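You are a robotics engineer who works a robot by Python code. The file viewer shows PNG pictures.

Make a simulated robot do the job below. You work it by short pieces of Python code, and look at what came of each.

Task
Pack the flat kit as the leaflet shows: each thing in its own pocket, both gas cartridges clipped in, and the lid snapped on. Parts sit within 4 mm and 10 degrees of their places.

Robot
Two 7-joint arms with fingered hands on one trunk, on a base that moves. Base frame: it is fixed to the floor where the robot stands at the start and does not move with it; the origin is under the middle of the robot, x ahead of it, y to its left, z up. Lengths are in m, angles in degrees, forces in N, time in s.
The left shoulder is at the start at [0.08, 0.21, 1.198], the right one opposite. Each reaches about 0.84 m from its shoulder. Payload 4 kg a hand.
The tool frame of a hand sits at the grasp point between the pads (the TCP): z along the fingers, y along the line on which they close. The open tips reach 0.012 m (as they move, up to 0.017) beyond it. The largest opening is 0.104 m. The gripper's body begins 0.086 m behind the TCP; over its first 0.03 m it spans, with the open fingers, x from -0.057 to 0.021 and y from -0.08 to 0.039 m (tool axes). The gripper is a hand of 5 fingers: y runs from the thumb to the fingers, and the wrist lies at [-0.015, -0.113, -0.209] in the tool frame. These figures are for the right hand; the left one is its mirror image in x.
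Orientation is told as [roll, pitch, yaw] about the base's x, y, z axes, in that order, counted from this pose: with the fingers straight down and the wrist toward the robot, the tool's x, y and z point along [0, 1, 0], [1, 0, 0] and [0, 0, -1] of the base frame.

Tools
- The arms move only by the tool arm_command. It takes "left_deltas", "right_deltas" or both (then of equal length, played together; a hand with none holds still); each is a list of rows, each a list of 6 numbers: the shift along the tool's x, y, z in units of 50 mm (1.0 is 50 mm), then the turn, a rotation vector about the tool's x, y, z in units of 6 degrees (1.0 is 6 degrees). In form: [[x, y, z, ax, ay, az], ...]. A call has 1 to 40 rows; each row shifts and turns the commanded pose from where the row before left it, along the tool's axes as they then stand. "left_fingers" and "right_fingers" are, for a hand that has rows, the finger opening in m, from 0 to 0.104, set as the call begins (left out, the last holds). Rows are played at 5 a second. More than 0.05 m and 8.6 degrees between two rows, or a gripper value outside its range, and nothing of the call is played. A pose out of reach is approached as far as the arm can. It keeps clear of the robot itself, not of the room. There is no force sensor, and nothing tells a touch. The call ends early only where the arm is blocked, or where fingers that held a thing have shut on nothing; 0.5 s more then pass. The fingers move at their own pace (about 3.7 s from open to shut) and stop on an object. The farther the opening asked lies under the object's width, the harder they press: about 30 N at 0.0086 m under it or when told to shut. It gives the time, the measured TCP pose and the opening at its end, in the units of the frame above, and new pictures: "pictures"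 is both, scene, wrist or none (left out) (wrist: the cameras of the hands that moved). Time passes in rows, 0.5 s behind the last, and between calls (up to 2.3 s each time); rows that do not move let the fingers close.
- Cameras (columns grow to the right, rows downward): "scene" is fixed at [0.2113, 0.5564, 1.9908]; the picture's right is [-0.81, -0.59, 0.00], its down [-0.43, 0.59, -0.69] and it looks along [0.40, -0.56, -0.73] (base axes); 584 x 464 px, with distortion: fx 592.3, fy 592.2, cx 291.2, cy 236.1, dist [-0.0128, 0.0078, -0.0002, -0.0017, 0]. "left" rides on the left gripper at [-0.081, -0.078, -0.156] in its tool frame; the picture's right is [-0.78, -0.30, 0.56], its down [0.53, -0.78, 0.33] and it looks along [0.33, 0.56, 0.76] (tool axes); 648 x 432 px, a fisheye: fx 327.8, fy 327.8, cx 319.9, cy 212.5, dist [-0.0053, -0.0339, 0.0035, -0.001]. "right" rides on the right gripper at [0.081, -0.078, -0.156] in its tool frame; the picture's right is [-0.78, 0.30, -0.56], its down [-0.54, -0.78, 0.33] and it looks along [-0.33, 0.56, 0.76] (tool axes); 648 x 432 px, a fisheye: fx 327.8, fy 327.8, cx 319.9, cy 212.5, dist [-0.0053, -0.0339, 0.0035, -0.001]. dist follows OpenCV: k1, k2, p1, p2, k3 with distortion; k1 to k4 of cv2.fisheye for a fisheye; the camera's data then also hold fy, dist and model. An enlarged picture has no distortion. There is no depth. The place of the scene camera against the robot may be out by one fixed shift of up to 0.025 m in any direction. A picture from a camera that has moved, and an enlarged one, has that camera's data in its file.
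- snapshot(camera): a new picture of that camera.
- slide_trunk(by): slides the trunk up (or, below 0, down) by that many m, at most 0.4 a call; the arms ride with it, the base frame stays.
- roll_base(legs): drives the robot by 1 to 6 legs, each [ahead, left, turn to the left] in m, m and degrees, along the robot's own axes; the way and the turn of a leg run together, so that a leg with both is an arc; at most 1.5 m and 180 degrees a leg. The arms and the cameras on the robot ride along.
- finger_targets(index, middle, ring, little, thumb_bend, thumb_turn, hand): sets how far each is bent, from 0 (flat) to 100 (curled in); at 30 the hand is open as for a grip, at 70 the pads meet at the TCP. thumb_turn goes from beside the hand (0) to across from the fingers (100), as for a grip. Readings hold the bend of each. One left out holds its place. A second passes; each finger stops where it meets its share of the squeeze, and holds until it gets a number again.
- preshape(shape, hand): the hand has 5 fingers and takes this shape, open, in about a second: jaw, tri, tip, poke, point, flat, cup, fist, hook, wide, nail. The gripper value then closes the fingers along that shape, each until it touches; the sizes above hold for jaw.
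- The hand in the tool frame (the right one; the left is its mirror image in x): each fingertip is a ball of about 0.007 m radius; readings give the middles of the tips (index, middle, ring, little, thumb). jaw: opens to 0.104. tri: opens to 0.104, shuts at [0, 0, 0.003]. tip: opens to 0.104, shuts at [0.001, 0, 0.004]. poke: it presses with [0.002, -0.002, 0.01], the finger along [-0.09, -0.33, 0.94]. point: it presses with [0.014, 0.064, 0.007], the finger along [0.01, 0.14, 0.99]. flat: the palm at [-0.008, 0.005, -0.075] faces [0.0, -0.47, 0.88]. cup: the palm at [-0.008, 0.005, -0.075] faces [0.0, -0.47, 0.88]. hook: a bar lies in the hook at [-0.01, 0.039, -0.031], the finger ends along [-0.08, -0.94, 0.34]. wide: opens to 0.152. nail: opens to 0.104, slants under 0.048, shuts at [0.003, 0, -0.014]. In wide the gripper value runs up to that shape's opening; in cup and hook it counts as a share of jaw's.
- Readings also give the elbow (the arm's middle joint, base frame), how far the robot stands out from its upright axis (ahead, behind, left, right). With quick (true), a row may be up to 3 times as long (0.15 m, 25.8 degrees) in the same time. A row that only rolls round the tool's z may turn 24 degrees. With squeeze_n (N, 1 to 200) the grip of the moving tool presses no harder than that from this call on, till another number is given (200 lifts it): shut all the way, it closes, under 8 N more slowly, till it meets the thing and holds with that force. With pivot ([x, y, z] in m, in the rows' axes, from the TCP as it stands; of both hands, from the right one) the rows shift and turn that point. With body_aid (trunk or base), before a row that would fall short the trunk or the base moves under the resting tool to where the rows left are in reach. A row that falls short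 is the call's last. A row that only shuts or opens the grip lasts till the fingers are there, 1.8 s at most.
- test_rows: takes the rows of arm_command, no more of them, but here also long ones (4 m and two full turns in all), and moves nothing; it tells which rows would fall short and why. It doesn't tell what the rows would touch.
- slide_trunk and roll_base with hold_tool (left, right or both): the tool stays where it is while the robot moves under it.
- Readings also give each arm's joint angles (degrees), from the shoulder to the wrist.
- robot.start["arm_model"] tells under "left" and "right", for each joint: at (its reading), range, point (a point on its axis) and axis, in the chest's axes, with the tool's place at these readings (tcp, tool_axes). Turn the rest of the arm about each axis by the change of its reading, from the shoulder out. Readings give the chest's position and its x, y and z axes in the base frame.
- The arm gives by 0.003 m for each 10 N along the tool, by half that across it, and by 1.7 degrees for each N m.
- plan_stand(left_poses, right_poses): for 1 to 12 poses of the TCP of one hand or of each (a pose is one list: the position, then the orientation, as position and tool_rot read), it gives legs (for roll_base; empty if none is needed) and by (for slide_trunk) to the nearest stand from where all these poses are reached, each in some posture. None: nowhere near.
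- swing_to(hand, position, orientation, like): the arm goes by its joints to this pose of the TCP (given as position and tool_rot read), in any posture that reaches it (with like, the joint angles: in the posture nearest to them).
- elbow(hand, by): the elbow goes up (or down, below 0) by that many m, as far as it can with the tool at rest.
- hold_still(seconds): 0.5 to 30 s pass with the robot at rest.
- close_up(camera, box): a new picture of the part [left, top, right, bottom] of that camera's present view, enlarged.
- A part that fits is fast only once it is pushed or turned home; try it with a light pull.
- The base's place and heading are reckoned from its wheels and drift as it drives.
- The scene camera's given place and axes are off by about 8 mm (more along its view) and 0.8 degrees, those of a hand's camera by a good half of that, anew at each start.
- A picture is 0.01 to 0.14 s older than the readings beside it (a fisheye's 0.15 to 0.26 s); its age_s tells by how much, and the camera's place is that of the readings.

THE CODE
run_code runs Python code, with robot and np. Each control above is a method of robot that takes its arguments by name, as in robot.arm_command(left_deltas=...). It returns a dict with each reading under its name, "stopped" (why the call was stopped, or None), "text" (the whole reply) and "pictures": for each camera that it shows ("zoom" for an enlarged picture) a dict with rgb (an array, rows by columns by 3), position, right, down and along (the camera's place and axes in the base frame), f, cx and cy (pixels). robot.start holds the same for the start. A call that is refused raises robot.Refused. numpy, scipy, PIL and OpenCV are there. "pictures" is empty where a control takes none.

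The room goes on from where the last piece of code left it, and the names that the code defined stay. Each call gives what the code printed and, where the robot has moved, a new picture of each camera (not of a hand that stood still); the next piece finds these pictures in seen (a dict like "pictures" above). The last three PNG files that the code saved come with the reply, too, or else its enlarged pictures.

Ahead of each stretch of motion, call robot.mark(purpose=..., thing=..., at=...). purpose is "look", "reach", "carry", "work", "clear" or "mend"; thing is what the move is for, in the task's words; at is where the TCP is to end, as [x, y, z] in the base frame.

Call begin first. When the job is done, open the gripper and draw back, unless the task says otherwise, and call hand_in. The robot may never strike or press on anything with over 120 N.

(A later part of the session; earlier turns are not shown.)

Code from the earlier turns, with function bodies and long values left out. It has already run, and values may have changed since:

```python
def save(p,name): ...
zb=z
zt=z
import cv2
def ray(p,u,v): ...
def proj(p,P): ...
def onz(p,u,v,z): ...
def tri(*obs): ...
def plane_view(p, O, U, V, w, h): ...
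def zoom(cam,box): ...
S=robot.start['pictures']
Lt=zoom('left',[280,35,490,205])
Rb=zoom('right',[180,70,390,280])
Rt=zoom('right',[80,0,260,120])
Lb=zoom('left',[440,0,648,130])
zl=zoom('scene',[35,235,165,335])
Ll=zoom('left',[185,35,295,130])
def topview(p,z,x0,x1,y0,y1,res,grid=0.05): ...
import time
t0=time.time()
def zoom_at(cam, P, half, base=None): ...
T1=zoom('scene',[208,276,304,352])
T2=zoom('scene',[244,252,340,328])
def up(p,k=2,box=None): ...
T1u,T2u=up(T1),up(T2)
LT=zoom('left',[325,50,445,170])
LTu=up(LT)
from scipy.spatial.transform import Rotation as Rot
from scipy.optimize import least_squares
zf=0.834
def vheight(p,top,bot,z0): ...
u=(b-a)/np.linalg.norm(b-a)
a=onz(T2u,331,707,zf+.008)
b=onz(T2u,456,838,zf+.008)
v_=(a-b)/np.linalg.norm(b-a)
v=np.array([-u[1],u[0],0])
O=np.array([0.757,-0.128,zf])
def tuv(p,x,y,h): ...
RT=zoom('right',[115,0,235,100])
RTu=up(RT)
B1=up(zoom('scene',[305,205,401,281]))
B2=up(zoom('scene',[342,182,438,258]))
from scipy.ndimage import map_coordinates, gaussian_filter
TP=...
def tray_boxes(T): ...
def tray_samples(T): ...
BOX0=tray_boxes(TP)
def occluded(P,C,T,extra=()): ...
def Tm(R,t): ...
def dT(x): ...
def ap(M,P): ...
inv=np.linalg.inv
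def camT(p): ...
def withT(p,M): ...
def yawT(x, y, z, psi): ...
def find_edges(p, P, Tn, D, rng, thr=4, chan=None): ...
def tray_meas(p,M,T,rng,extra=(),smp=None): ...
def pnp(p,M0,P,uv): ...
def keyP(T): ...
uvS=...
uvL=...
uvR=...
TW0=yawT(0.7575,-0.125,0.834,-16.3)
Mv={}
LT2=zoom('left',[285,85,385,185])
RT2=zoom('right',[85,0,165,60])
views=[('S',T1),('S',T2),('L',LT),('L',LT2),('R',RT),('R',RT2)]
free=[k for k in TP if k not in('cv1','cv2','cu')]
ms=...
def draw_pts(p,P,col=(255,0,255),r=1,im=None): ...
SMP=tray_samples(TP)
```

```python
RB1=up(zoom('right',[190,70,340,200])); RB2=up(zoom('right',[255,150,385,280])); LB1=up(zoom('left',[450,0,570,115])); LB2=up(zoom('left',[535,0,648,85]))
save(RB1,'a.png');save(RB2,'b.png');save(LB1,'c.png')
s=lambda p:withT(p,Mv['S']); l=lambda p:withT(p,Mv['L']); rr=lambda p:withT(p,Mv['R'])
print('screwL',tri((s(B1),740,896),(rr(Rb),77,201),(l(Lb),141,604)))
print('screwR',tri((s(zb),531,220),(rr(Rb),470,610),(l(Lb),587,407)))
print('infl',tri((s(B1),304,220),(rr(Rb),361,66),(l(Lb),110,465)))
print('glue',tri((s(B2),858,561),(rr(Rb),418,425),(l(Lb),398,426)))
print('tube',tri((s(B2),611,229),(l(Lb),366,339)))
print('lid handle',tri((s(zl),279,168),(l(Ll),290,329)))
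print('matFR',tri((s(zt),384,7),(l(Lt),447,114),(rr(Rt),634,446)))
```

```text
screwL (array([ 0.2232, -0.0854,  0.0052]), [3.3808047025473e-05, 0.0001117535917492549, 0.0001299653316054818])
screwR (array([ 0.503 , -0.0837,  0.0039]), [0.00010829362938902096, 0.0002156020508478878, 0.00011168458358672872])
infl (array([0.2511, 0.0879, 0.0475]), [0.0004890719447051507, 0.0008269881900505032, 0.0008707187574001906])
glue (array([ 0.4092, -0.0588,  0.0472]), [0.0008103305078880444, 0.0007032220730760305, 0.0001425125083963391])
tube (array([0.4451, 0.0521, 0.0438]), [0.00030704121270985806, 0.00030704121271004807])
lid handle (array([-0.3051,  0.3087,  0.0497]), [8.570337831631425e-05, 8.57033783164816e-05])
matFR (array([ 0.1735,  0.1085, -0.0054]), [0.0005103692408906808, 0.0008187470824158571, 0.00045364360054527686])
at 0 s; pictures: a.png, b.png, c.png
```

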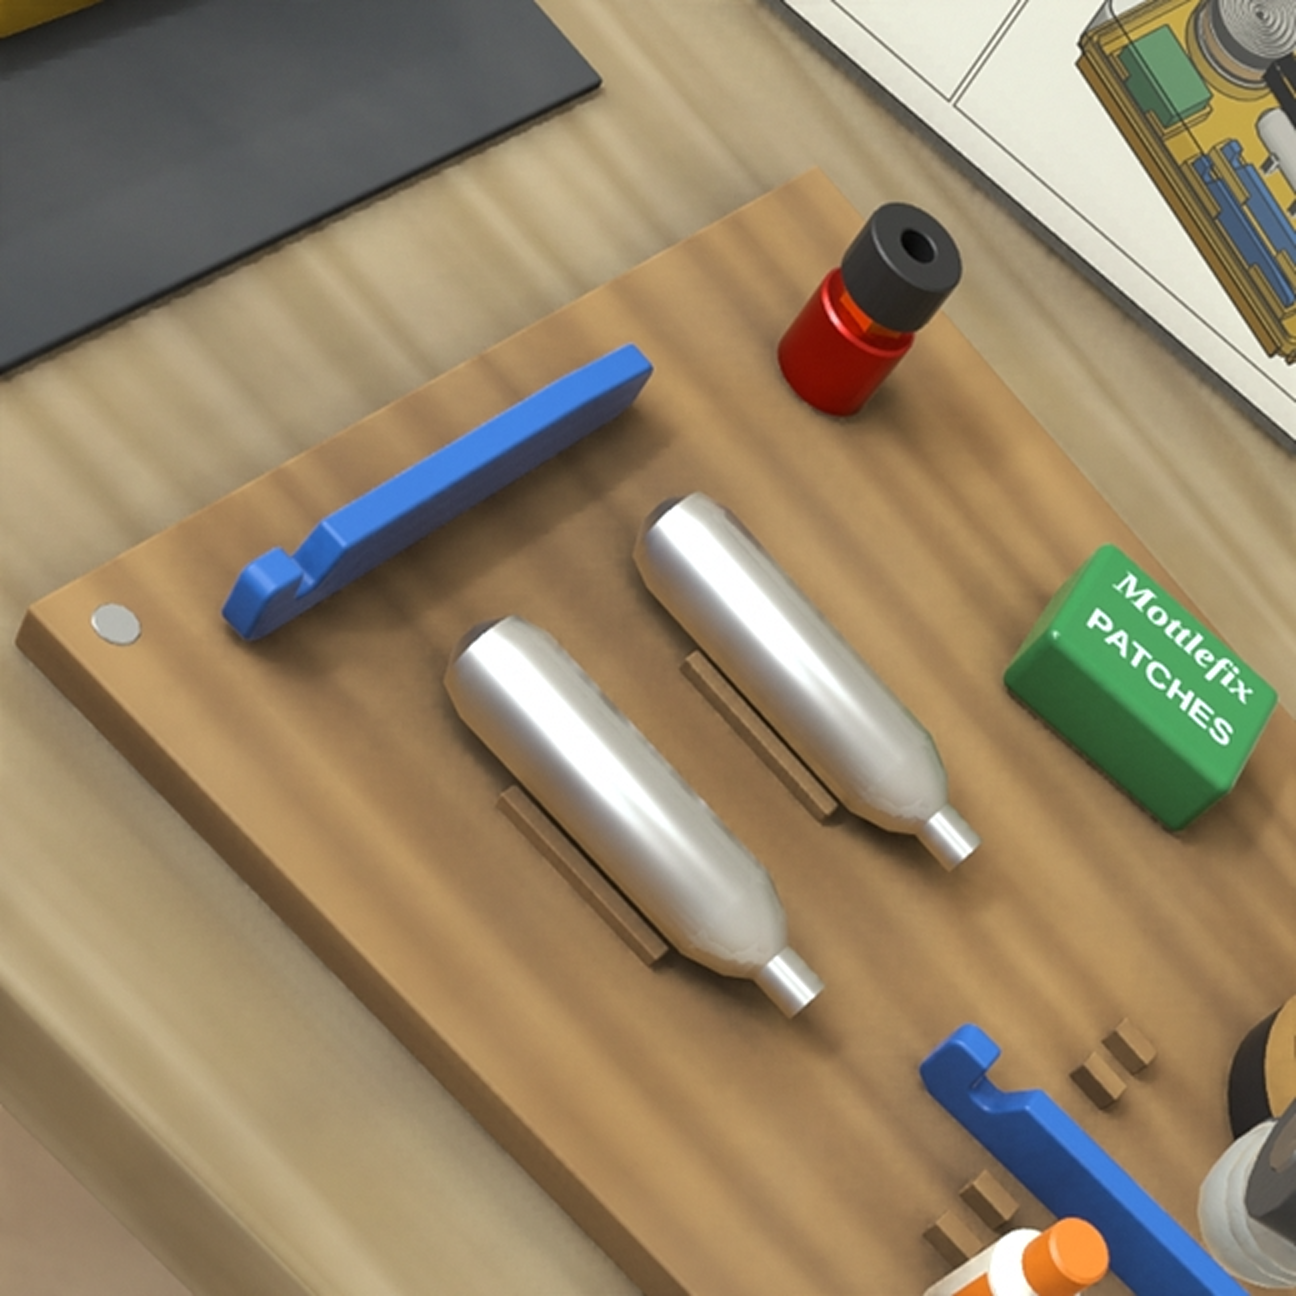

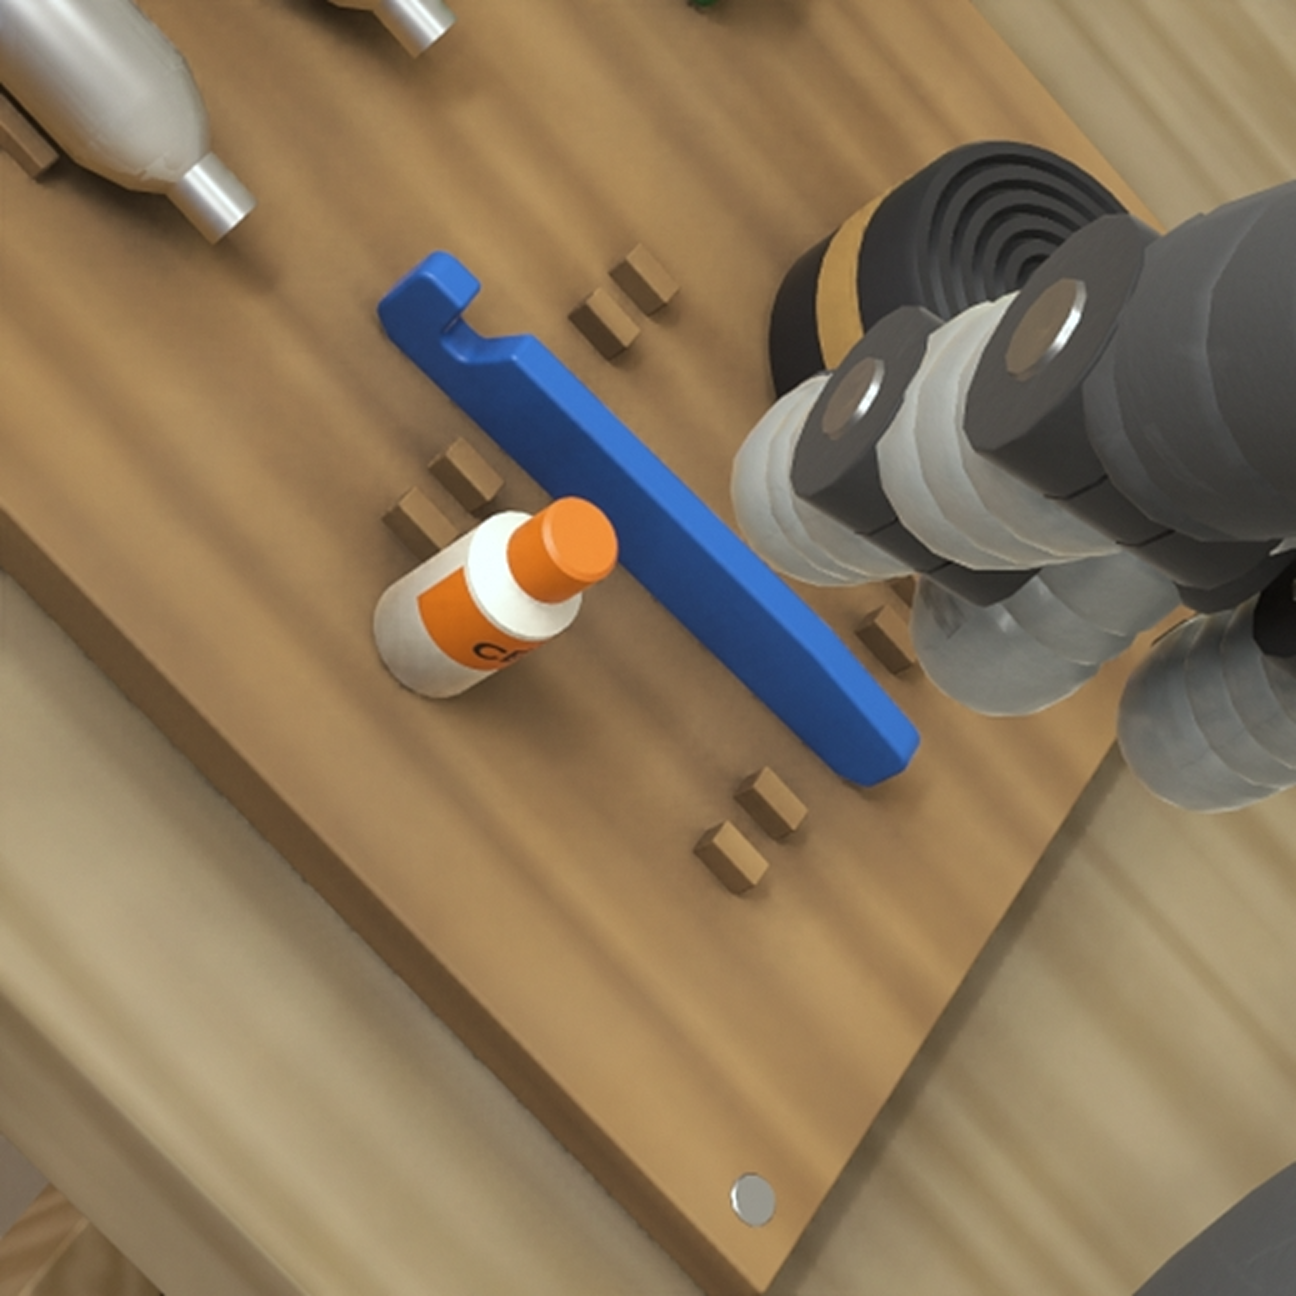

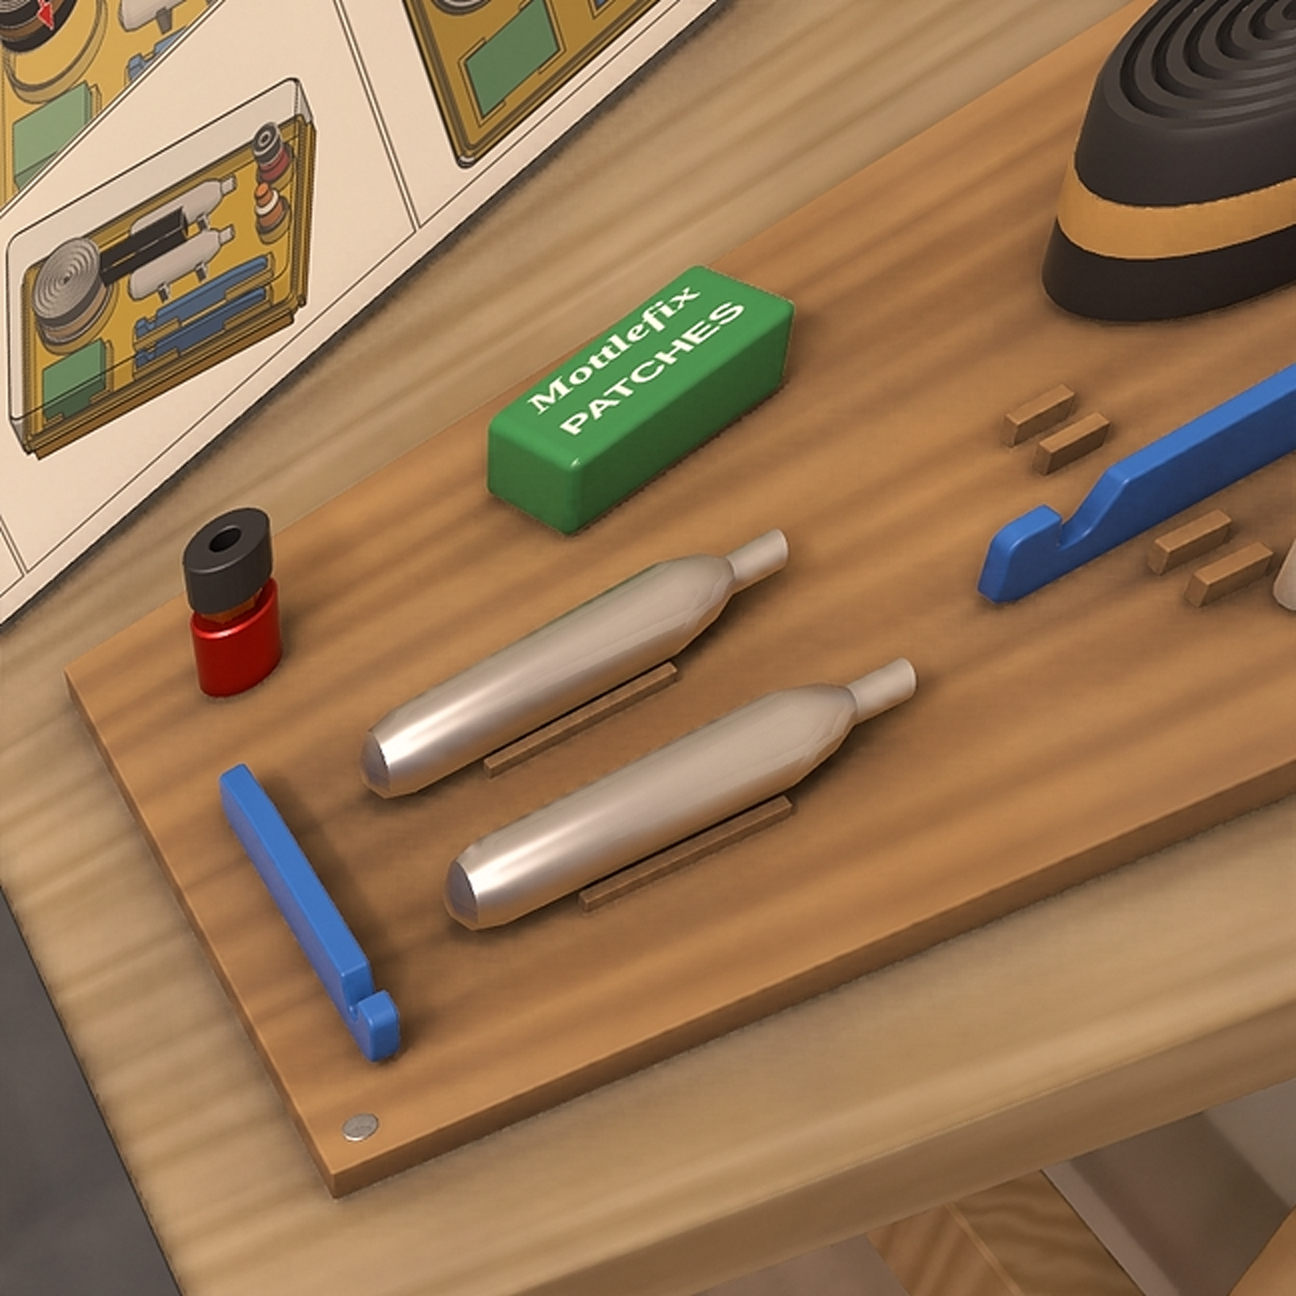

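```python
ties={'screwL':[('S',B1,740,896),('R',RB1,116,624),('L',LB1,360,1126)],
'screwR':[('S',zb,531,220),('R',RB2,754,1199),('L',Lb,587,407)],
'bFL':[('S',B1,33,318),('R',RB1,817,167),('L',LB1,64,668)],
'bNL':[('R',RB1,30,608),('L',LB1,332,1174)],
'infl':[('S',B1,304,220),('R',RB1,917,244),('L',LB1,226,538)],
'glue':[('S',B2,858,561),('R',RB2,582,537)],
'matFR':[('S',zt,384,7),('L',Lt,447,114),('R',RB1,602,82)]}
X0=np.array([tri(*[(withT(p,Mv[n]),a,b) for n,p,a,b in o])[0] for o in ties.values()])
ms=[tray_meas(p,Mv[n],TP,.0006) for n,p in views];nf=len(free)
def res(x):
    T=dict(TP)
    for k,d in zip(free,x[18:18+nf]):T[k]+=d
    P=tray_samples(T)[0]/1000;o=[];M={n:dT(x[6*j:6*j+6])@Mv[n] for j,n in enumerate('SLR')}
    for (n,p),(i,tg,nn,w) in zip(views,ms):o.append(((proj(withT(p,M[n]),P[i])-tg)*nn).sum(1)*w*.5)
    X=X0+x[18+nf:].reshape(-1,3)
    for Xi,ob in zip(X,ties.values()):
        for n,p,a,b in ob:o.append((proj(withT(p,M[n]),Xi)[0]-[a,b])*.4)
    o.append([(X[0,2]-X[1,2])*2000,(X[2,2]-X[3,2])*1000])
    return np.concatenate(o+[x[18:18+nf]*0.3])
r=least_squares(res,np.zeros(18+nf+X0.size),loss='soft_l1',f_scale=.3,x_scale=[.001]*18+[1]*nf+[.001]*X0.size,max_nfev=10)
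for k,d in zip(free,r.x[18:18+nf]):TP[k]+=d
for j,n in enumerate('SLR'):Mv[n]=dT(r.x[6*j:6*j+6])@Mv[n]
TIE=dict(zip(ties,X0+r.x[18+nf:].reshape(-1,3)));print(TIE);print({k:round(float(x),2) for k,x in TP.items()})
SMP=tray_samples(TP)
from scipy.spatial import ConvexHull
def lathe(prof,axis,m=32):
    a=np.arange(m)*2*np.pi/m;V=[]
    for x,r in prof:
        c=[np.full(m,x),r*np.cos(a),r*np.sin(a)]
        V.append(np.stack(c if axis=='x' else [c[1],c[2],c[0]],1))
    return np.concatenate(V)
sph=np.array([[i,j,k] for i in(-1,0,1) for j in(-1,0,1) for k in(-1,0,1) if (i,j,k)!=(0,0,0)],float);sph/=np.linalg.norm(sph,axis=1)[:,None]
def rnd(V,r):return (np.array(V,float)[:,None]+sph[None]*r).reshape(-1,3)
def ext(prof,t,r):return rnd([[x,s*(t-r),z] for x,z in prof for s in(-1,1)],r)
def m_cart(q):return [lathe([(-q['L'],1),(-q['L']+q['a'],q['ra']),(-q['L']+q['b'],q['r']),(q['c'],q['r']),(q['d'],q['rd']),(q['e'],q['rn'])],'x'),lathe([(q['e']-3,q['rn']),(q['L'],q['rn'])],'x')]
def m_lever(q):
    L=q['L']-1;t=q['t']
    return [ext([(-L,1),(-L,q['h0']),(-L+q['a'],q['h1']),(q['b'],q['h1']),(q['b'],1)],t,1),ext([(-L,1),(-L,7),(0,7),(0,1)],t,1),
            ext([(q['c'],1),(q['c'],9),(q['d'],q['h']-1),(q['e'],q['h']-1),(L,q['h2']),(L,q['h3']),(q['f'],1)],t,1)]
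def m_box(q):return [rnd([[a*(q['L']-2),b*(q['W']-2),z] for a in(-1,1) for b in(-1,1) for z in(2,q['h']-2)],2)]
def m_tube(q):return [lathe([(0,q['r']-1.5),(1.5,q['r']),(q['h']-1.5,q['r']),(q['h'],q['r']-1.5)],'z',64)]
def m_infl(q):return [lathe([(0,q['r']-.7),(.7,q['r']),(q['h1'],q['r'])],'z'),lathe([(q['h2'],q['r2']),(q['h']-.5,q['r2']),(q['h'],q['r2']-.5)],'z')]
def m_glue(q):return [lathe([(0,q['r']-.7),(.7,q['r']),(q['h1'],q['r']),(q['h1']+4,5)],'z'),lathe([(32,q['r2']),(q['h']-.5,q['r2']),(q['h'],q['r2']-.5)],'z')]
MOD={'cart':(m_cart,dict(L=44,a=1.5,ra=6.5,b=7,r=11,c=24,d=31,rd=8,e=35,rn=4.5)),
'lever':(m_lever,dict(L=55,t=3,h0=7,a=3,h1=15,b=-47,c=-41,d=-36,h=18,e=33,h2=12,h3=5,f=48)),
'box':(m_box,dict(L=25.5,W=17.5,h=21)),'tube':(m_tube,dict(r=29.5,h=40)),
'infl':(m_infl,dict(r=10.5,h1=23,h2=30,r2=10.2,h=44)),'glue':(m_glue,dict(r=9,h1=29,r2=6,h=44))}
def sil_meas(p,pieces,rng,step=5,thr=8,gate=None):
    uv=[proj(p,V) for V in pieces];hs=[ConvexHull(q) for q in uv];A=[];N=[];I=[]
    for k,(q,h) in enumerate(zip(uv,hs)):
        pts=q[h.vertices];nx=np.roll(pts,-1,0);L=np.linalg.norm(nx-pts,axis=1);c=np.concatenate([[0],np.cumsum(L)])
        s=np.arange(0,c[-1],step);j=np.searchsorted(c,s,'right')-1;d=(nx-pts)[j]/L[j][:,None];a=pts[j]+d*(s-c[j])[:,None];n=np.stack([d[:,1],-d[:,0]],1)
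        ok=np.ones(len(a),bool)
        for k2,h2 in enumerate(hs):
            if k2!=k:ok&=((a+n*.3)@h2.equations[:,:2].T+h2.equations[:,2]).max(1)>0
        A.append(a[ok]);N.append(n[ok]);I.append(np.full(ok.sum(),k))
    a,n,I=map(np.concatenate,(A,N,I))
    sc=p['f']/abs((pieces[0].mean(0)-p['position'])@p['along']);R=max(2,rng*sc);s=np.arange(-R-.5,R+.51,.25)
    Q=a[:,None]+n[:,None]*s[None,:,None]
    C=np.stack([map_coordinates(gaussian_filter(p['rgb'][...,c].astype(float),.8),[Q[...,1],Q[...,0]],order=3,mode='nearest') for c in range(3)],-1)
    G=np.linalg.norm(C[:,4:]-C[:,:-4],axis=2);ss=s[2:-2];k=(G*(1-.3*(ss/R)**2)).argmax(1);st=G[np.arange(len(k)),k];H,W=p['rgb'].shape[:2]
    ok=(st>thr)&(k>0)&(k<len(ss)-1)&(a.min(1)>R+3)&(a[:,0]<W-R-4)&(a[:,1]<H-R-4)
    tg=a+n*ss[k][:,None]
    if gate is not None:
        g=lambda d:(lambda b:p['rgb'][b[:,1],b[:,0]].astype(float))(np.clip(np.round(tg+n*d).astype(int),0,[W-1,H-1]))
        ok&=gate(g(-3),g(3),tg)
    return I[ok],tg[ok],n[ok],np.minimum(1,st[ok]/25)
def sil_res(p,pieces,m):
    I,tg,n,w=m;o=np.zeros(len(I))
    for k,V in enumerate(pieces):
        j=I==k
        if j.any():o[j]=(n[j]@proj(p,V).T).max(1)-(n[j]*tg[j]).sum(1)
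    return o*w
def pcs(kind,M,q=None):
    f,q0=MOD[kind];return [ap(M,V/1000) for V in f(q or q0)]
def draw_sil(p,pieces,im=None,col=(255,0,255)):
    im=p['rgb'].copy() if im is None else im
    for V in pieces:
        if ((V-p['position'])@p['along']).min()<.01:continue
        q=proj(p,V);cv2.polylines(im,[np.round(q[ConvexHull(q).vertices]*16).astype(np.int32)],True,col,1,cv2.LINE_AA,4)
    return im
def flat(u,v,w,a):return Tm(Rot.from_euler('z',a,degrees=True).as_matrix(),[u,v,w])
wb=(TIE['bFL'][2]+TIE['bNL'][2])/2;print(wb)
def two(p,a,b,h):
    A=onz(p,*a,wb+h);B=onz(p,*b,wb+h);print(np.linalg.norm(B-A));return [*((A+B)/2)[:2],np.degrees(np.arctan2(*(B-A)[[1,0]]))]
PARTS={'cF':['cart',two(s(B1),(558,493),(848,314),.011)],'cN':['cart',two(s(B1),(733,642),(1025,459),.011)],
'lA':['lever',two(s(B1),(733,795),(388,503),.008)],'lB':['lever',two(s(B2),(585,648),(906,426),.008)],
'box':['box',two(s(B2),(103,450),(240,332),.021)],'tube':['tube',[.4451,.0521,0]],'infl':['infl',[*TIE['infl'][:2],0]],'glue':['glue',[*TIE['glue'][:2],0]]}
def partM(n,d=(0,0,0),q=None):
    k,x=PARTS[n];return flat(x[0]+d[0]/1000,x[1]+d[1]/1000,wb+((q or MOD[k][1])['r']/1000 if k=='cart' else 0),x[2]+d[2])
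pv=[s(B1),s(B2),rr(RB1),rr(RB2),l(LB1),l(LB2)]
for kind in MOD:
    names=[n for n in PARTS if PARTS[n][0]==kind];q0=MOD[kind][1];ks=list(q0)
    for rng in(.0025,.0012,.0007):
        ms={(n,i):sil_meas(p,pcs(kind,partM(n)),rng,8) for n in names for i,p in enumerate(pv)}
        def res(x):
            q={k:q0[k]+d for k,d in zip(ks,x)};o=[x*.7]
            for j,n in enumerate(names):
                pc=pcs(kind,partM(n,x[len(ks)+3*j:len(ks)+3*j+3],q),q)
                o+=[sil_res(p,pc,ms[n,i]) for i,p in enumerate(pv)]
            return np.concatenate(o)
        r=least_squares(res,np.zeros(len(ks)+3*len(names)),loss='soft_l1',f_scale=.7,max_nfev=15)
        for k,d in zip(ks,r.x):q0[k]+=d
        for j,n in enumerate(names):PARTS[n][1]=np.array(PARTS[n][1])+r.x[len(ks)+3*j:len(ks)+3*j+3]*[.001,.001,1]
    print(kind,{k:round(float(x),1) for k,x in q0.items()},np.sqrt(np.mean(r.fun**2)),[(n,PARTS[n][1]) for n in names])
for f,p in(('a.png',pv[1]),('b.png',pv[2])):
    im=None
    for n in PARTS:im=draw_sil(p,pcs(PARTS[n][0],partM(n)),im)
    save(im,f)
```

```text
{'screwL': array([ 0.2236, -0.0855,  0.0053]), 'screwR': array([ 0.5024, -0.0845,  0.0053]), 'bFL': array([0.2135, 0.1337, 0.0043]), 'bNL': array([ 0.2141, -0.0949,  0.0041]), 'infl': array([0.2513, 0.0885, 0.0475]), 'glue': array([ 0.41  , -0.0582,  0.0479]), 'matFR': array([ 0.1734,  0.1081, -0.0041])}
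{'lu': 34.98, 'lv1': -26.97, 'lv2': -52.9, 'lL': 58.53, 'lW': 6.93, 'lg': 20.06, 'wt': 2.5, 'lh': 8.72, 'bu': -73.87, 'bv': -41.22, 'bL': 29.43, 'bW': 21.49, 'bg': 12.37, 'cu': 18.0, 'cd': 15.92, 'cv1': 50.3, 'cv2': 10.3, 'cw': 2.87, 'co': 14.19, 'ci': 11.57, 'ch': 15.08, 'Fu': 93.61, 'Fv': 49.07, 'Fr': 14.28, 'Nu': 93.6, 'Nv': 8.08, 'Nr': 12.77, 'Bu': -73.63, 'Bv': 29.07, 'Br': 33.41, 'rh': 12.31, 'eU': 121.79, 'eV': 79.98, 'eu': 111.67, 'ev': 69.99, 'e0': -2.65, 'e1': 7.9}
0.0042115635610562915
0.08648551742365893
0.08599989546636574
0.10611422454744947
0.10667814356774577
0.050818786119505
cart {'L': 43.5, 'a': 0.7, 'ra': 6.8, 'b': 8.3, 'r': 10.6, 'c': 21.9, 'd': 30.4, 'rd': 6.6, 'e': 34.1, 'rn': 4.4} 0.9017468346271668 [('cF', array([0.3042, 0.0154, 0.6979])), ('cN', array([ 0.3043, -0.0395,  0.7049]))]
lever {'L': 54.0, 't': 2.9, 'h0': 7.5, 'a': 0.5, 'h1': 17.6, 'b': -46.5, 'c': -40.0, 'd': -33.8, 'h': 19.5, 'e': 34.0, 'h2': 15.6, 'h3': 4.9, 'f': 45.8} 1.0484702613064636 [('lA', array([ 0.2343, -0.0166, 90.8477])), ('lB', array([ 0.4242, -0.0181,  3.1755]))]
box {'L': 26.5, 'W': 17.8, 'h': 18.5} 0.8123980834832966 [('box', array([ 0.3478,  0.0897, 13.7383]))]
tube {'r': 29.5, 'h': 40.7} 1.1001547975786414 [('tube', array([ 0.4449,  0.052 , -0.0082]))]
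infl {'r': 10.7, 'h1': 22.6, 'h2': 29.6, 'r2': 10.5, 'h': 42.8} 0.8174361993791566 [('infl', array([0.2515, 0.0891, 0.0009]))]
glue {'r': 9.4, 'h1': 28.8, 'r2': 6.2, 'h': 43.2} 1.060186339454366 [('glue', array([ 0.4101, -0.0578,  0.0001]))]
at 0 s; pictures: a.png, b.png
```

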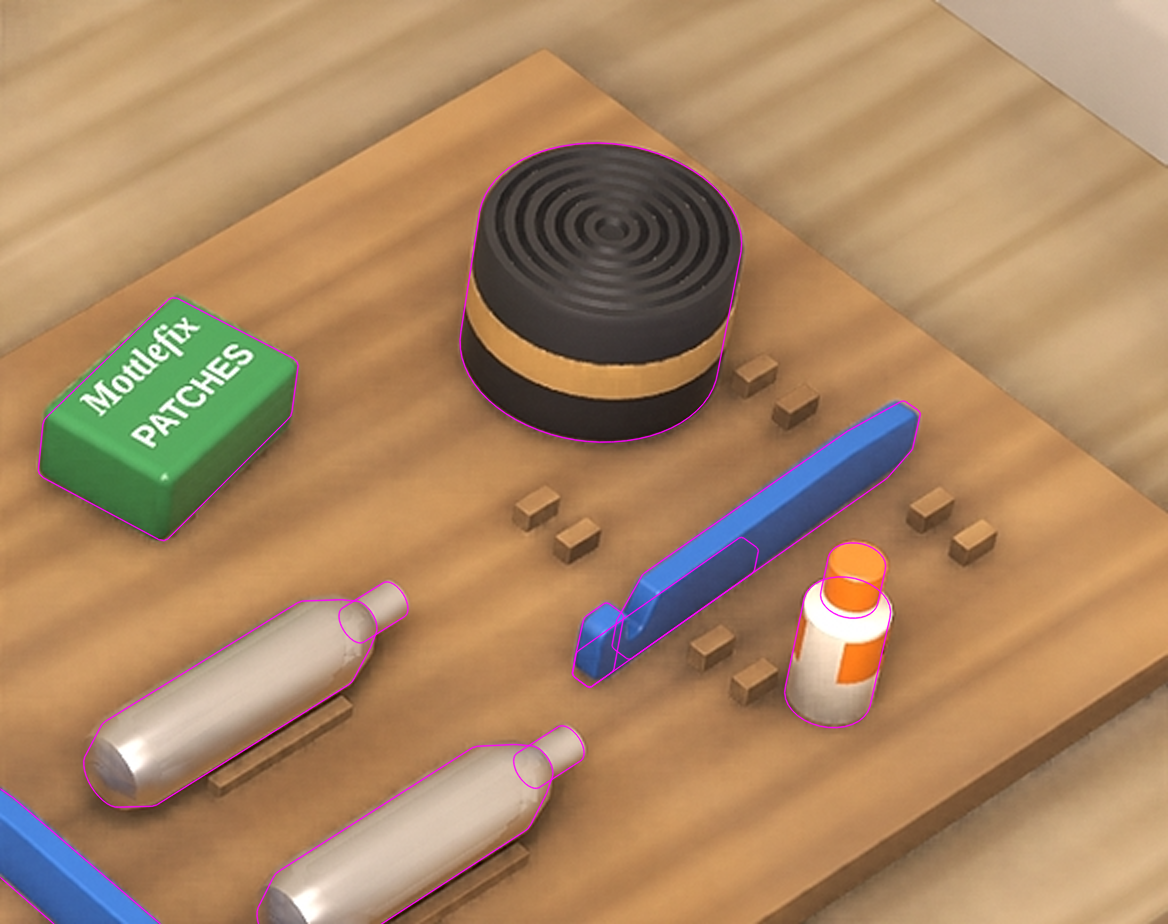

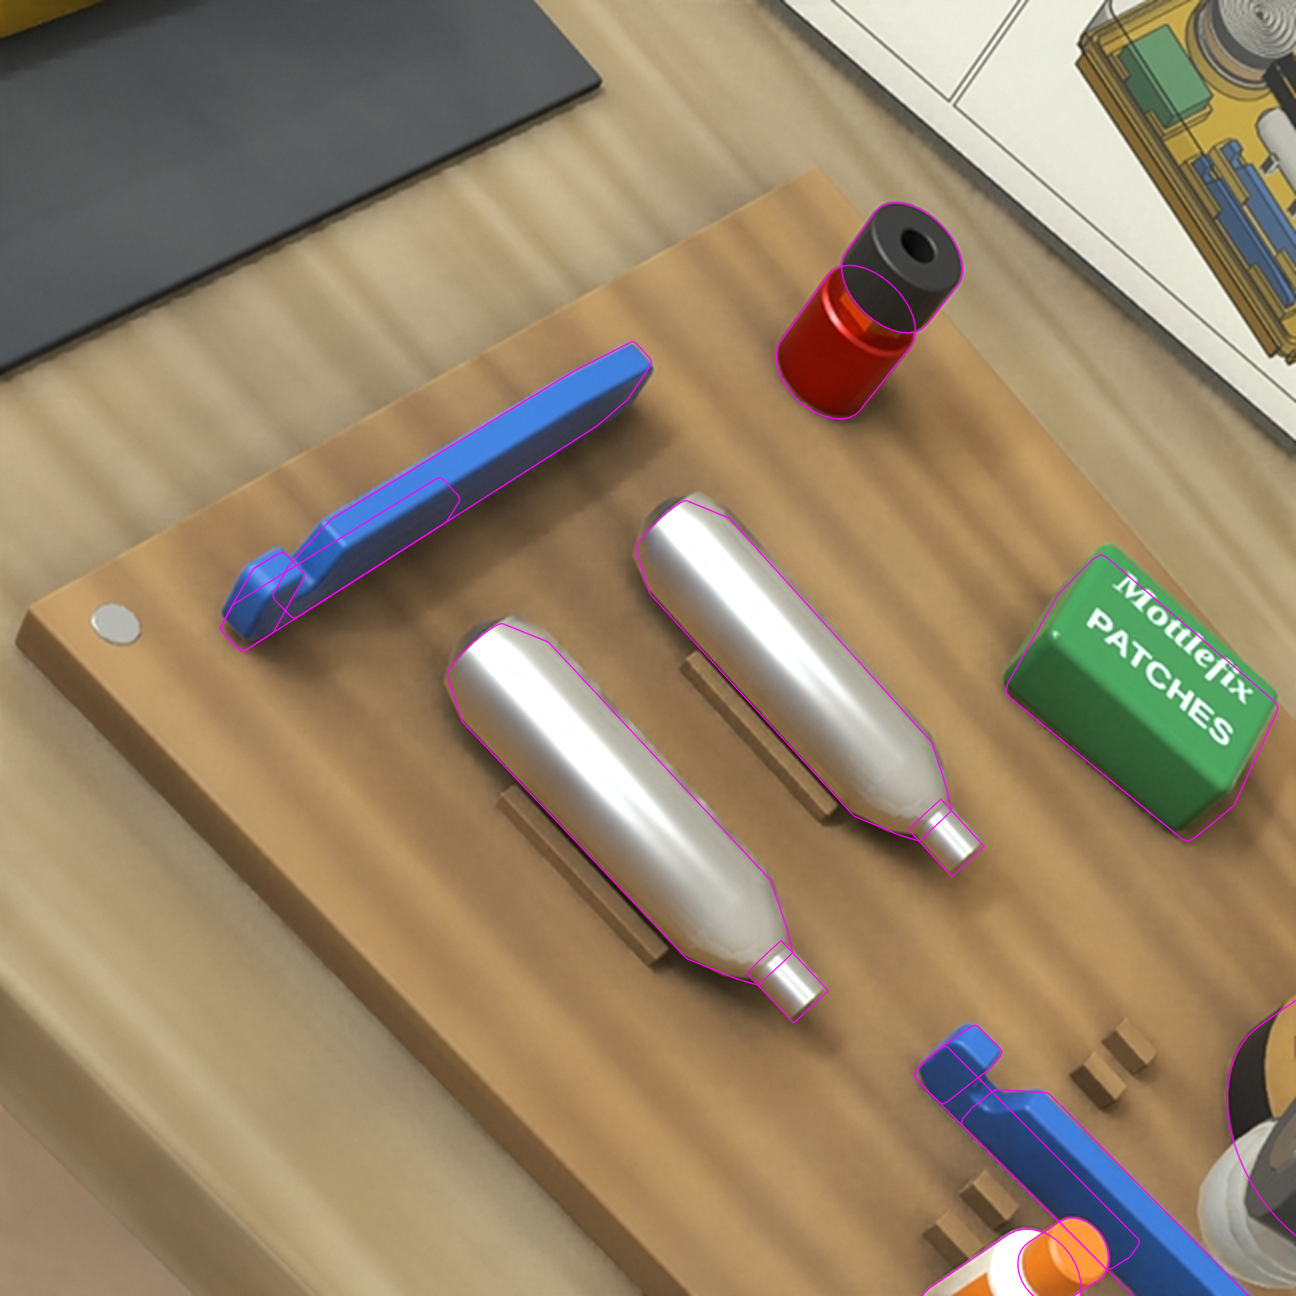

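```python
def m_lever(q):
    L=q['L']-1;t=q['t']
    return [ext([(-L+q['g'],1),(-L,q['h4']),(-L,q['h0']),(-L+q['a'],q['h1']),(q['b'],q['h1']),(q['b'],1)],t,1),ext([(-L+4,1),(-L+4,7),(0,7),(0,1)],t,1),
            ext([(q['c'],1),(q['c'],9),(q['d'],q['h']-1),(q['e'],q['h']-1),(L,q['h2']),(L,q['h3']),(q['f'],1)],t,1)]
MOD['lever']=(m_lever,dict(MOD['lever'][1],g=2,h4=3,h0=14,a=2))
MOD['box'][1].update(L=25.5,W=17.5,h=21);MOD['cart'][1].update(r=11,b=6)
isblue=lambda c:(c[:,2]>c[:,0]*1.6)&(c[:,2]>60);isgreen=lambda c:(c[:,1]>c[:,0]*1.4)&(c[:,1]>c[:,2]*1.2)
GATE={'lever':lambda a,b,t:isblue(a)&~isblue(b),'box':lambda a,b,t:isgreen(a)&~isgreen(b)}
DZ={k:1. for k in MOD}
def partM(n,d=(0,0,0),q=None,dz=0):
    k,x=PARTS[n];return flat(x[0]+d[0]/1000,x[1]+d[1]/1000,wb+(DZ[k]+dz)/1000+((q or MOD[k][1])['r']/1000 if k=='cart' else 0),x[2]+d[2])
for kind in MOD:
    names=[n for n in PARTS if PARTS[n][0]==kind];q0=MOD[kind][1];ks=list(q0)
    for rng in(.002,.0012,.0007):
        ms={(n,i):sil_meas(p,pcs(kind,partM(n)),rng if kind!='cart' else rng*.6,8,gate=GATE.get(kind)) for n in names for i,p in enumerate(pv)}
        def res(x):
            q={k:q0[k]+d for k,d in zip(ks,x)};o=[x*.7]
            for j,n in enumerate(names):
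                pc=pcs(kind,partM(n,x[len(ks)+3*j:len(ks)+3*j+3],q,x[-1]),q)
                o+=[sil_res(p,pc,ms[n,i]) for i,p in enumerate(pv)]
            return np.concatenate(o)
        r=least_squares(res,np.zeros(len(ks)+3*len(names)+1),loss='cauchy',f_scale=1,max_nfev=25)
        for k,d in zip(ks,r.x):q0[k]+=d
        DZ[kind]+=r.x[-1]
        for j,n in enumerate(names):PARTS[n][1]=np.array(PARTS[n][1])+r.x[len(ks)+3*j:len(ks)+3*j+3]*[.001,.001,1]
    print(kind,round(DZ[kind],2),{k:round(float(x),1) for k,x in q0.items()},np.median(abs(r.fun)),[(n,PARTS[n][1]) for n in names])
for f,p in(('a.png',pv[2]),):
    im=None
    for n in PARTS:im=draw_sil(p,pcs(PARTS[n][0],partM(n)),im)
    save(im,f)
ZL=up(zoom('scene',[42,238,158,328]));save(ZL,'b.png');Llu=up(Ll);save(Llu,'c.png')
```

```text
cart 0.94 {'L': 42.9, 'a': 0.8, 'ra': 8.3, 'b': 7.1, 'r': 10.9, 'c': 21.1, 'd': 29.2, 'rd': 7.2, 'e': 33.6, 'rn': 4.5} 0.18828430285770992 [('cF', array([0.3039, 0.0149, 0.1011])), ('cN', array([ 0.304 , -0.0401,  0.0756]))]
lever 1.32 {'L': 54.5, 't': 3.4, 'h0': 15.6, 'a': 2.6, 'h1': 16.5, 'b': -46.7, 'c': -39.3, 'd': -34.1, 'h': 17.5, 'e': 34.0, 'h2': 12.7, 'h3': 3.5, 'f': 47.1, 'g': 3.9, 'h4': 3.6} 0.26019279311471166 [('lA', array([ 0.2342, -0.0164, 90.4039])), ('lB', array([ 0.4242, -0.0181,  4.0436]))]
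box 1.49 {'L': 25.5, 'W': 17.5, 'h': 21.1} 0.24791237279850975 [('box', array([ 0.3459,  0.088 , 11.6758]))]
tube 1.17 {'r': 29.7, 'h': 40.0} 0.27069650642783927 [('tube', array([0.4445, 0.0513, 0.0338]))]
infl 1.08 {'r': 10.8, 'h1': 21.2, 'h2': 28.8, 'r2': 10.5, 'h': 41.8} 0.19116294861412406 [('infl', array([0.2515, 0.0889, 0.2132]))]
glue 1.36 {'r': 9.5, 'h1': 27.6, 'r2': 6.2, 'h': 42.1} 0.2039033814467075 [('glue', array([ 0.41  , -0.0581,  0.8371]))]
at 0 s; pictures: a.png, b.png, c.png
```

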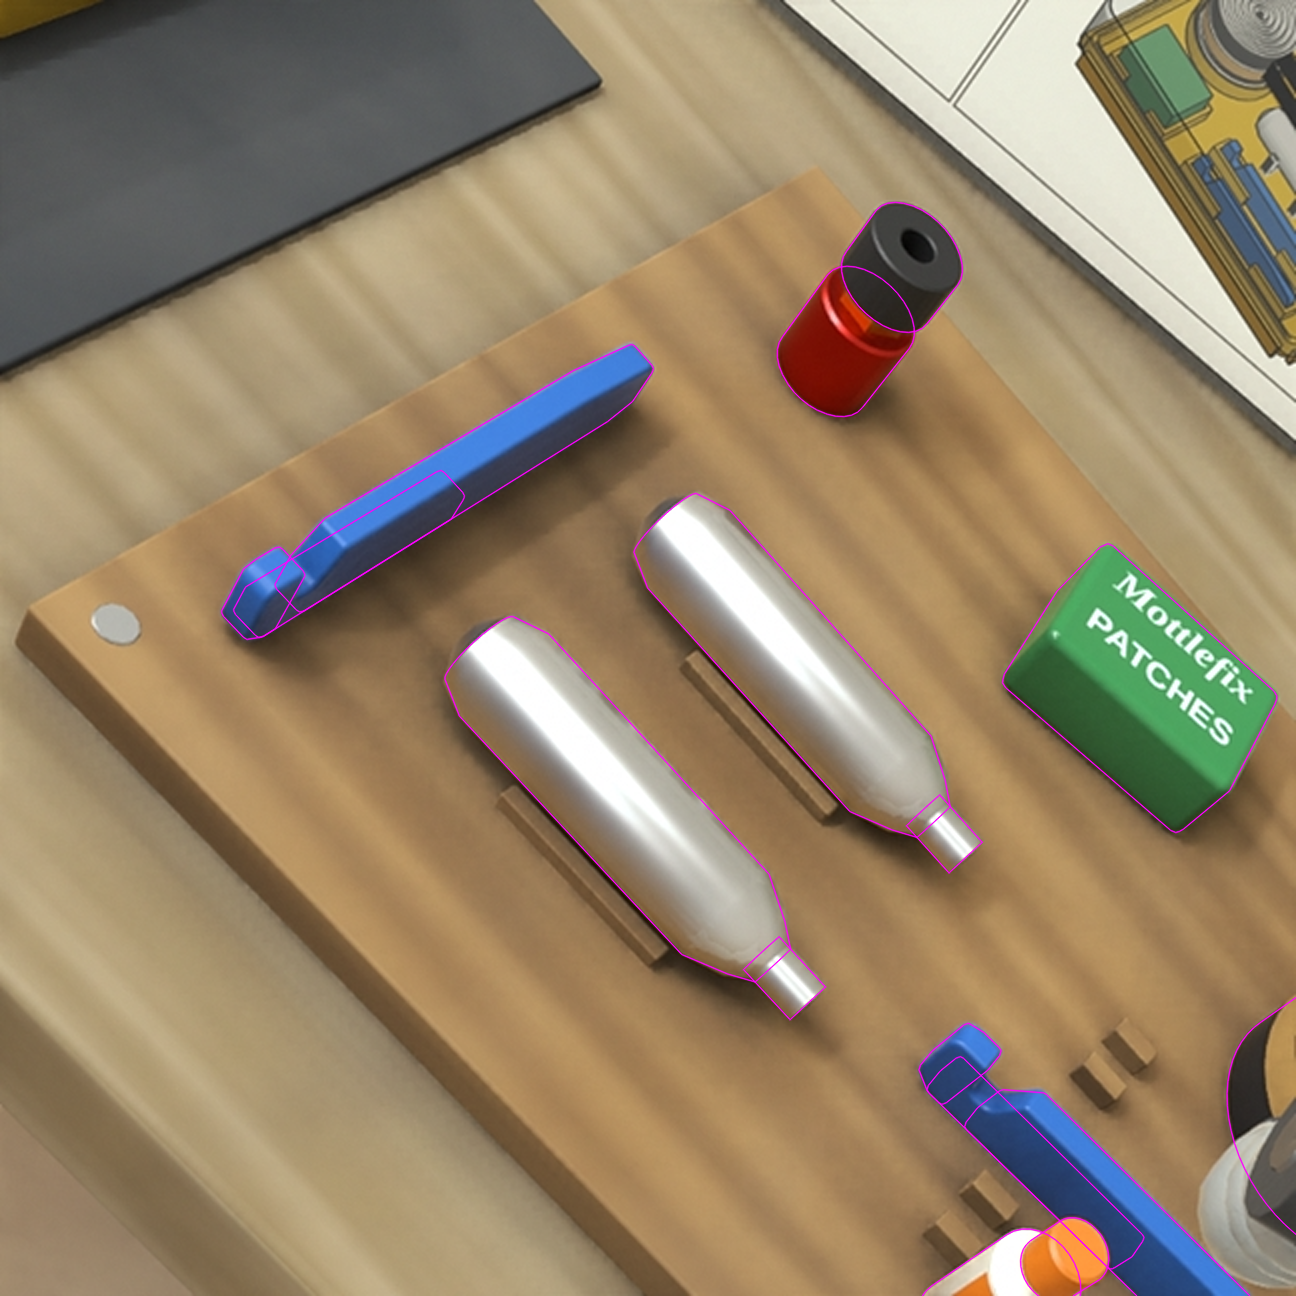

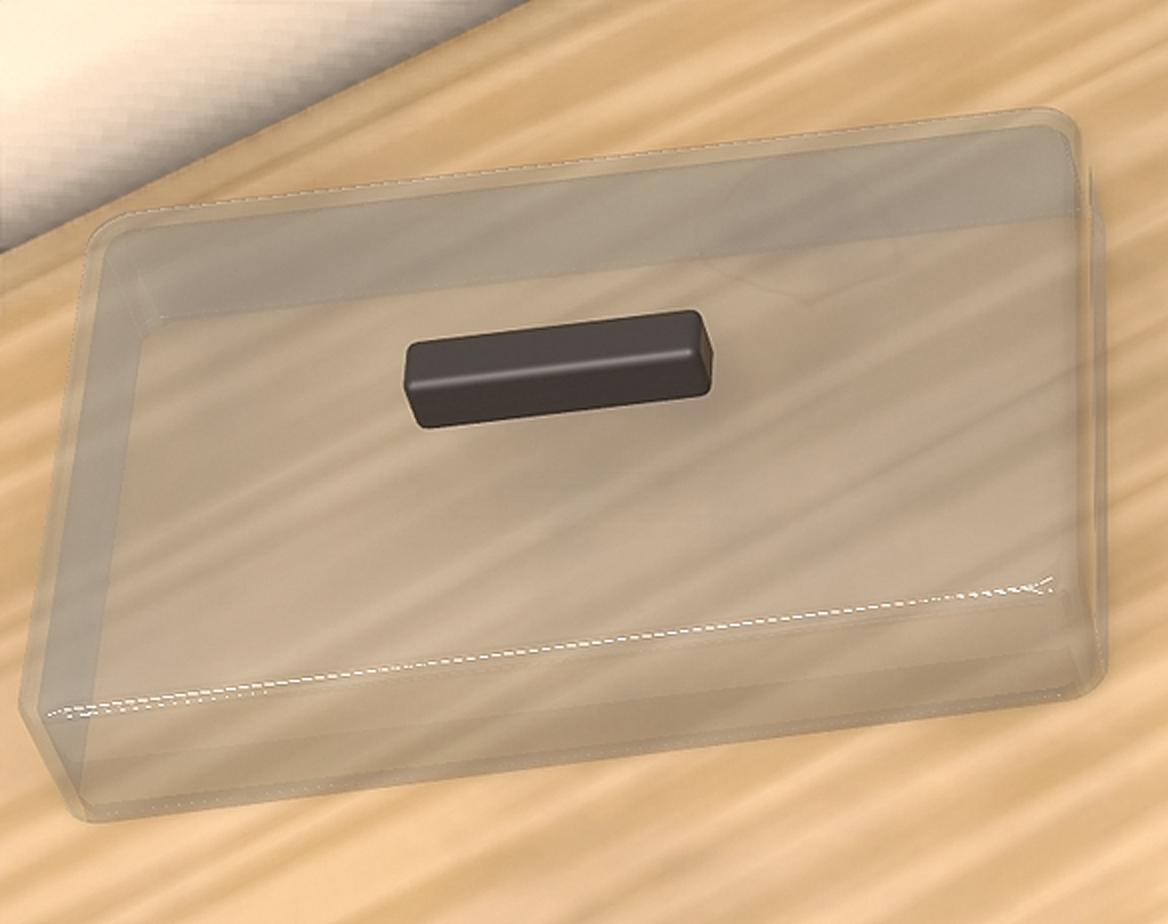

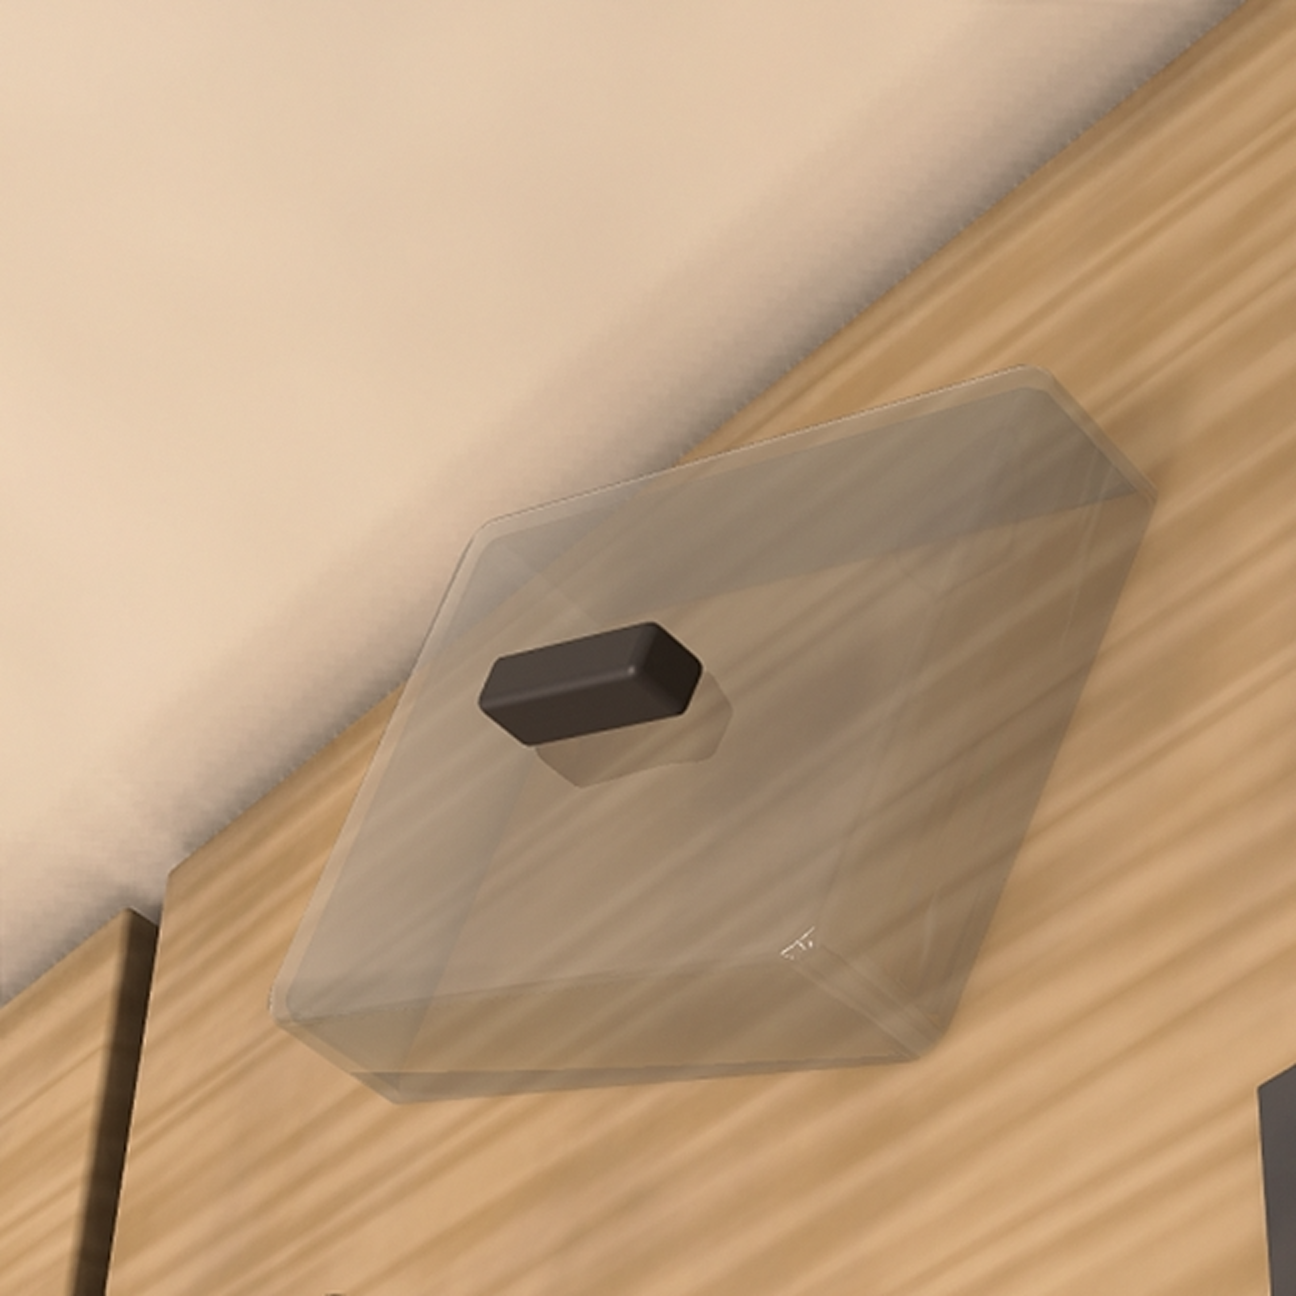

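```python
def rrect(L,W,r,z,m=6):
    return [[sx*(L-r+r*np.cos(a)),sy*(W-r+r*np.sin(a)),z] for sx in(-1,1) for sy in(-1,1) for a in np.linspace(0,np.pi/2,m)]
def m_lid(q):return [np.array(rrect(q['L'],q['W'],q['r'],0)+rrect(q['L'],q['W'],q['r'],q['h']-2)+rrect(q['L']-2,q['W']-2,q['r']-2,q['h']))]
def m_hand(q):return [rnd([[a*(q['hl']-2.5)+q['ox'],b*(q['hw']-2.5)+q['oy'],z] for a in(-1,1) for b in(-1,1) for z in(q['h0']+2.5,q['h1']-2.5)],2.5)]
LQ=dict(L=122,W=80,r=10,h=43,hl=35,hw=7,h0=42,h1=58,ox=0,oy=0)
MOD['lid']=(m_lid,LQ);MOD['handle']=(m_hand,LQ)
wt=-0.0046
A=onz(s(ZL),200,809,wt);B=onz(s(ZL),1000,708,wt);ang=np.degrees(np.arctan2(*(B-A)[[1,0]]));C=onz(s(ZL),552,348,.054);print(ang,C)
lx=np.array([C[0],C[1],wt,ang]);ks=['L','W','r','h','hl','hw','h0','h1']
lv=[s(ZL),l(Llu)]
for rng in(.005,.003,.0015,.001):
    m1=[sil_meas(p,pcs('lid',flat(*lx)),rng,10,thr=3) for p in lv];m2=[sil_meas(p,pcs('handle',flat(*lx)),rng,6) for p in lv]
    def res(x):
        q=dict(LQ);q.update({k:LQ[k]+d for k,d in zip(ks,x[4:])});M=flat(*(lx+x[:4]*[.001,.001,.001,1]))
        return np.concatenate([sil_res(p,pcs('lid',M,q),a) for p,a in zip(lv,m1)]+[sil_res(p,pcs('handle',M,q),a) for p,a in zip(lv,m2)]+[x*.2])
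    r=least_squares(res,np.zeros(12),loss='soft_l1',f_scale=.5);lx=lx+r.x[:4]*[.001,.001,.001,1]
    for k,d in zip(ks,r.x[4:]):LQ[k]+=d
print(lx,{k:round(float(x),1) for k,x in LQ.items()},np.median(abs(r.fun)))
# floor map in the tray frame
def uvview(p,w,u0,u1,v0,v1,res,grid=.1):
    W=int((u1-u0)/res);H=int((v1-v0)/res);im=plane_view(p,[u0,v1,w],[res,0,0],[0,-res,0],W,H).copy()
    if grid:
        for x in np.arange(np.ceil(v0/grid)*grid,v1,grid):
            j=int(round((v1-x)/res));cv2.line(im,(0,j),(W,j),(0,200,255),1);cv2.putText(im,'%.3f'%x,(2,j-2),0,.4,(0,0,255),1)
        for x in np.arange(np.ceil(u0/grid)*grid,u1,grid):
            i=int(round((x-u0)/res));cv2.line(im,(i,0),(i,H),(0,200,255),1);cv2.putText(im,'%.2f'%x,(i+2,12),0,.35,(0,0,255),1)
    return im
save(np.vstack([uvview(q,-.834,-1,1.2,-.9,.3,.002) for q in(l(S['left']),rr(S['right']))]),'a.png')
H1=up(zoom('scene',[340,235,500,350]));save(H1,'b.png')
H2=up(zoom('scene',[445,145,565,240]));save(H2,'c.png')
for n,p in(('S',T2),('L',LT),('R',RT)):
    W=camT(p)@inv(Mv[n]);print(n,W[:3,3],Rot.from_matrix(W[:3,:3]).as_euler('xyz',degrees=True),ap(inv(W),[0.0027,-0.0017,0]))
```

```text
-28.675670869737434 [-0.3077  0.3034  0.054 ]
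[ -0.3075   0.3046  -0.006  -28.6363] {'L': 122.2, 'W': 80.4, 'r': 10.2, 'h': 40.7, 'hl': 34.9, 'hw': 7.7, 'h0': 42.3, 'h1': 60.0, 'ox': 0.0, 'oy': 0.0} 0.3614301705424623
S [ 0.757  -0.1248  0.8336] [   0.0385    0.2543 -106.0632] [ 0.0941 -0.7595 -0.8327]
L [ 0.7617 -0.1165  0.8348] [   0.0351   -0.209  -104.9801] [ 0.0822 -0.7634 -0.8346]
R [ 0.7533 -0.1196  0.8307] [  -0.4936    0.2397 -105.4734] [ 0.0901 -0.7477 -0.8368]
at 0 s; pictures: a.png, b.png, c.png
```

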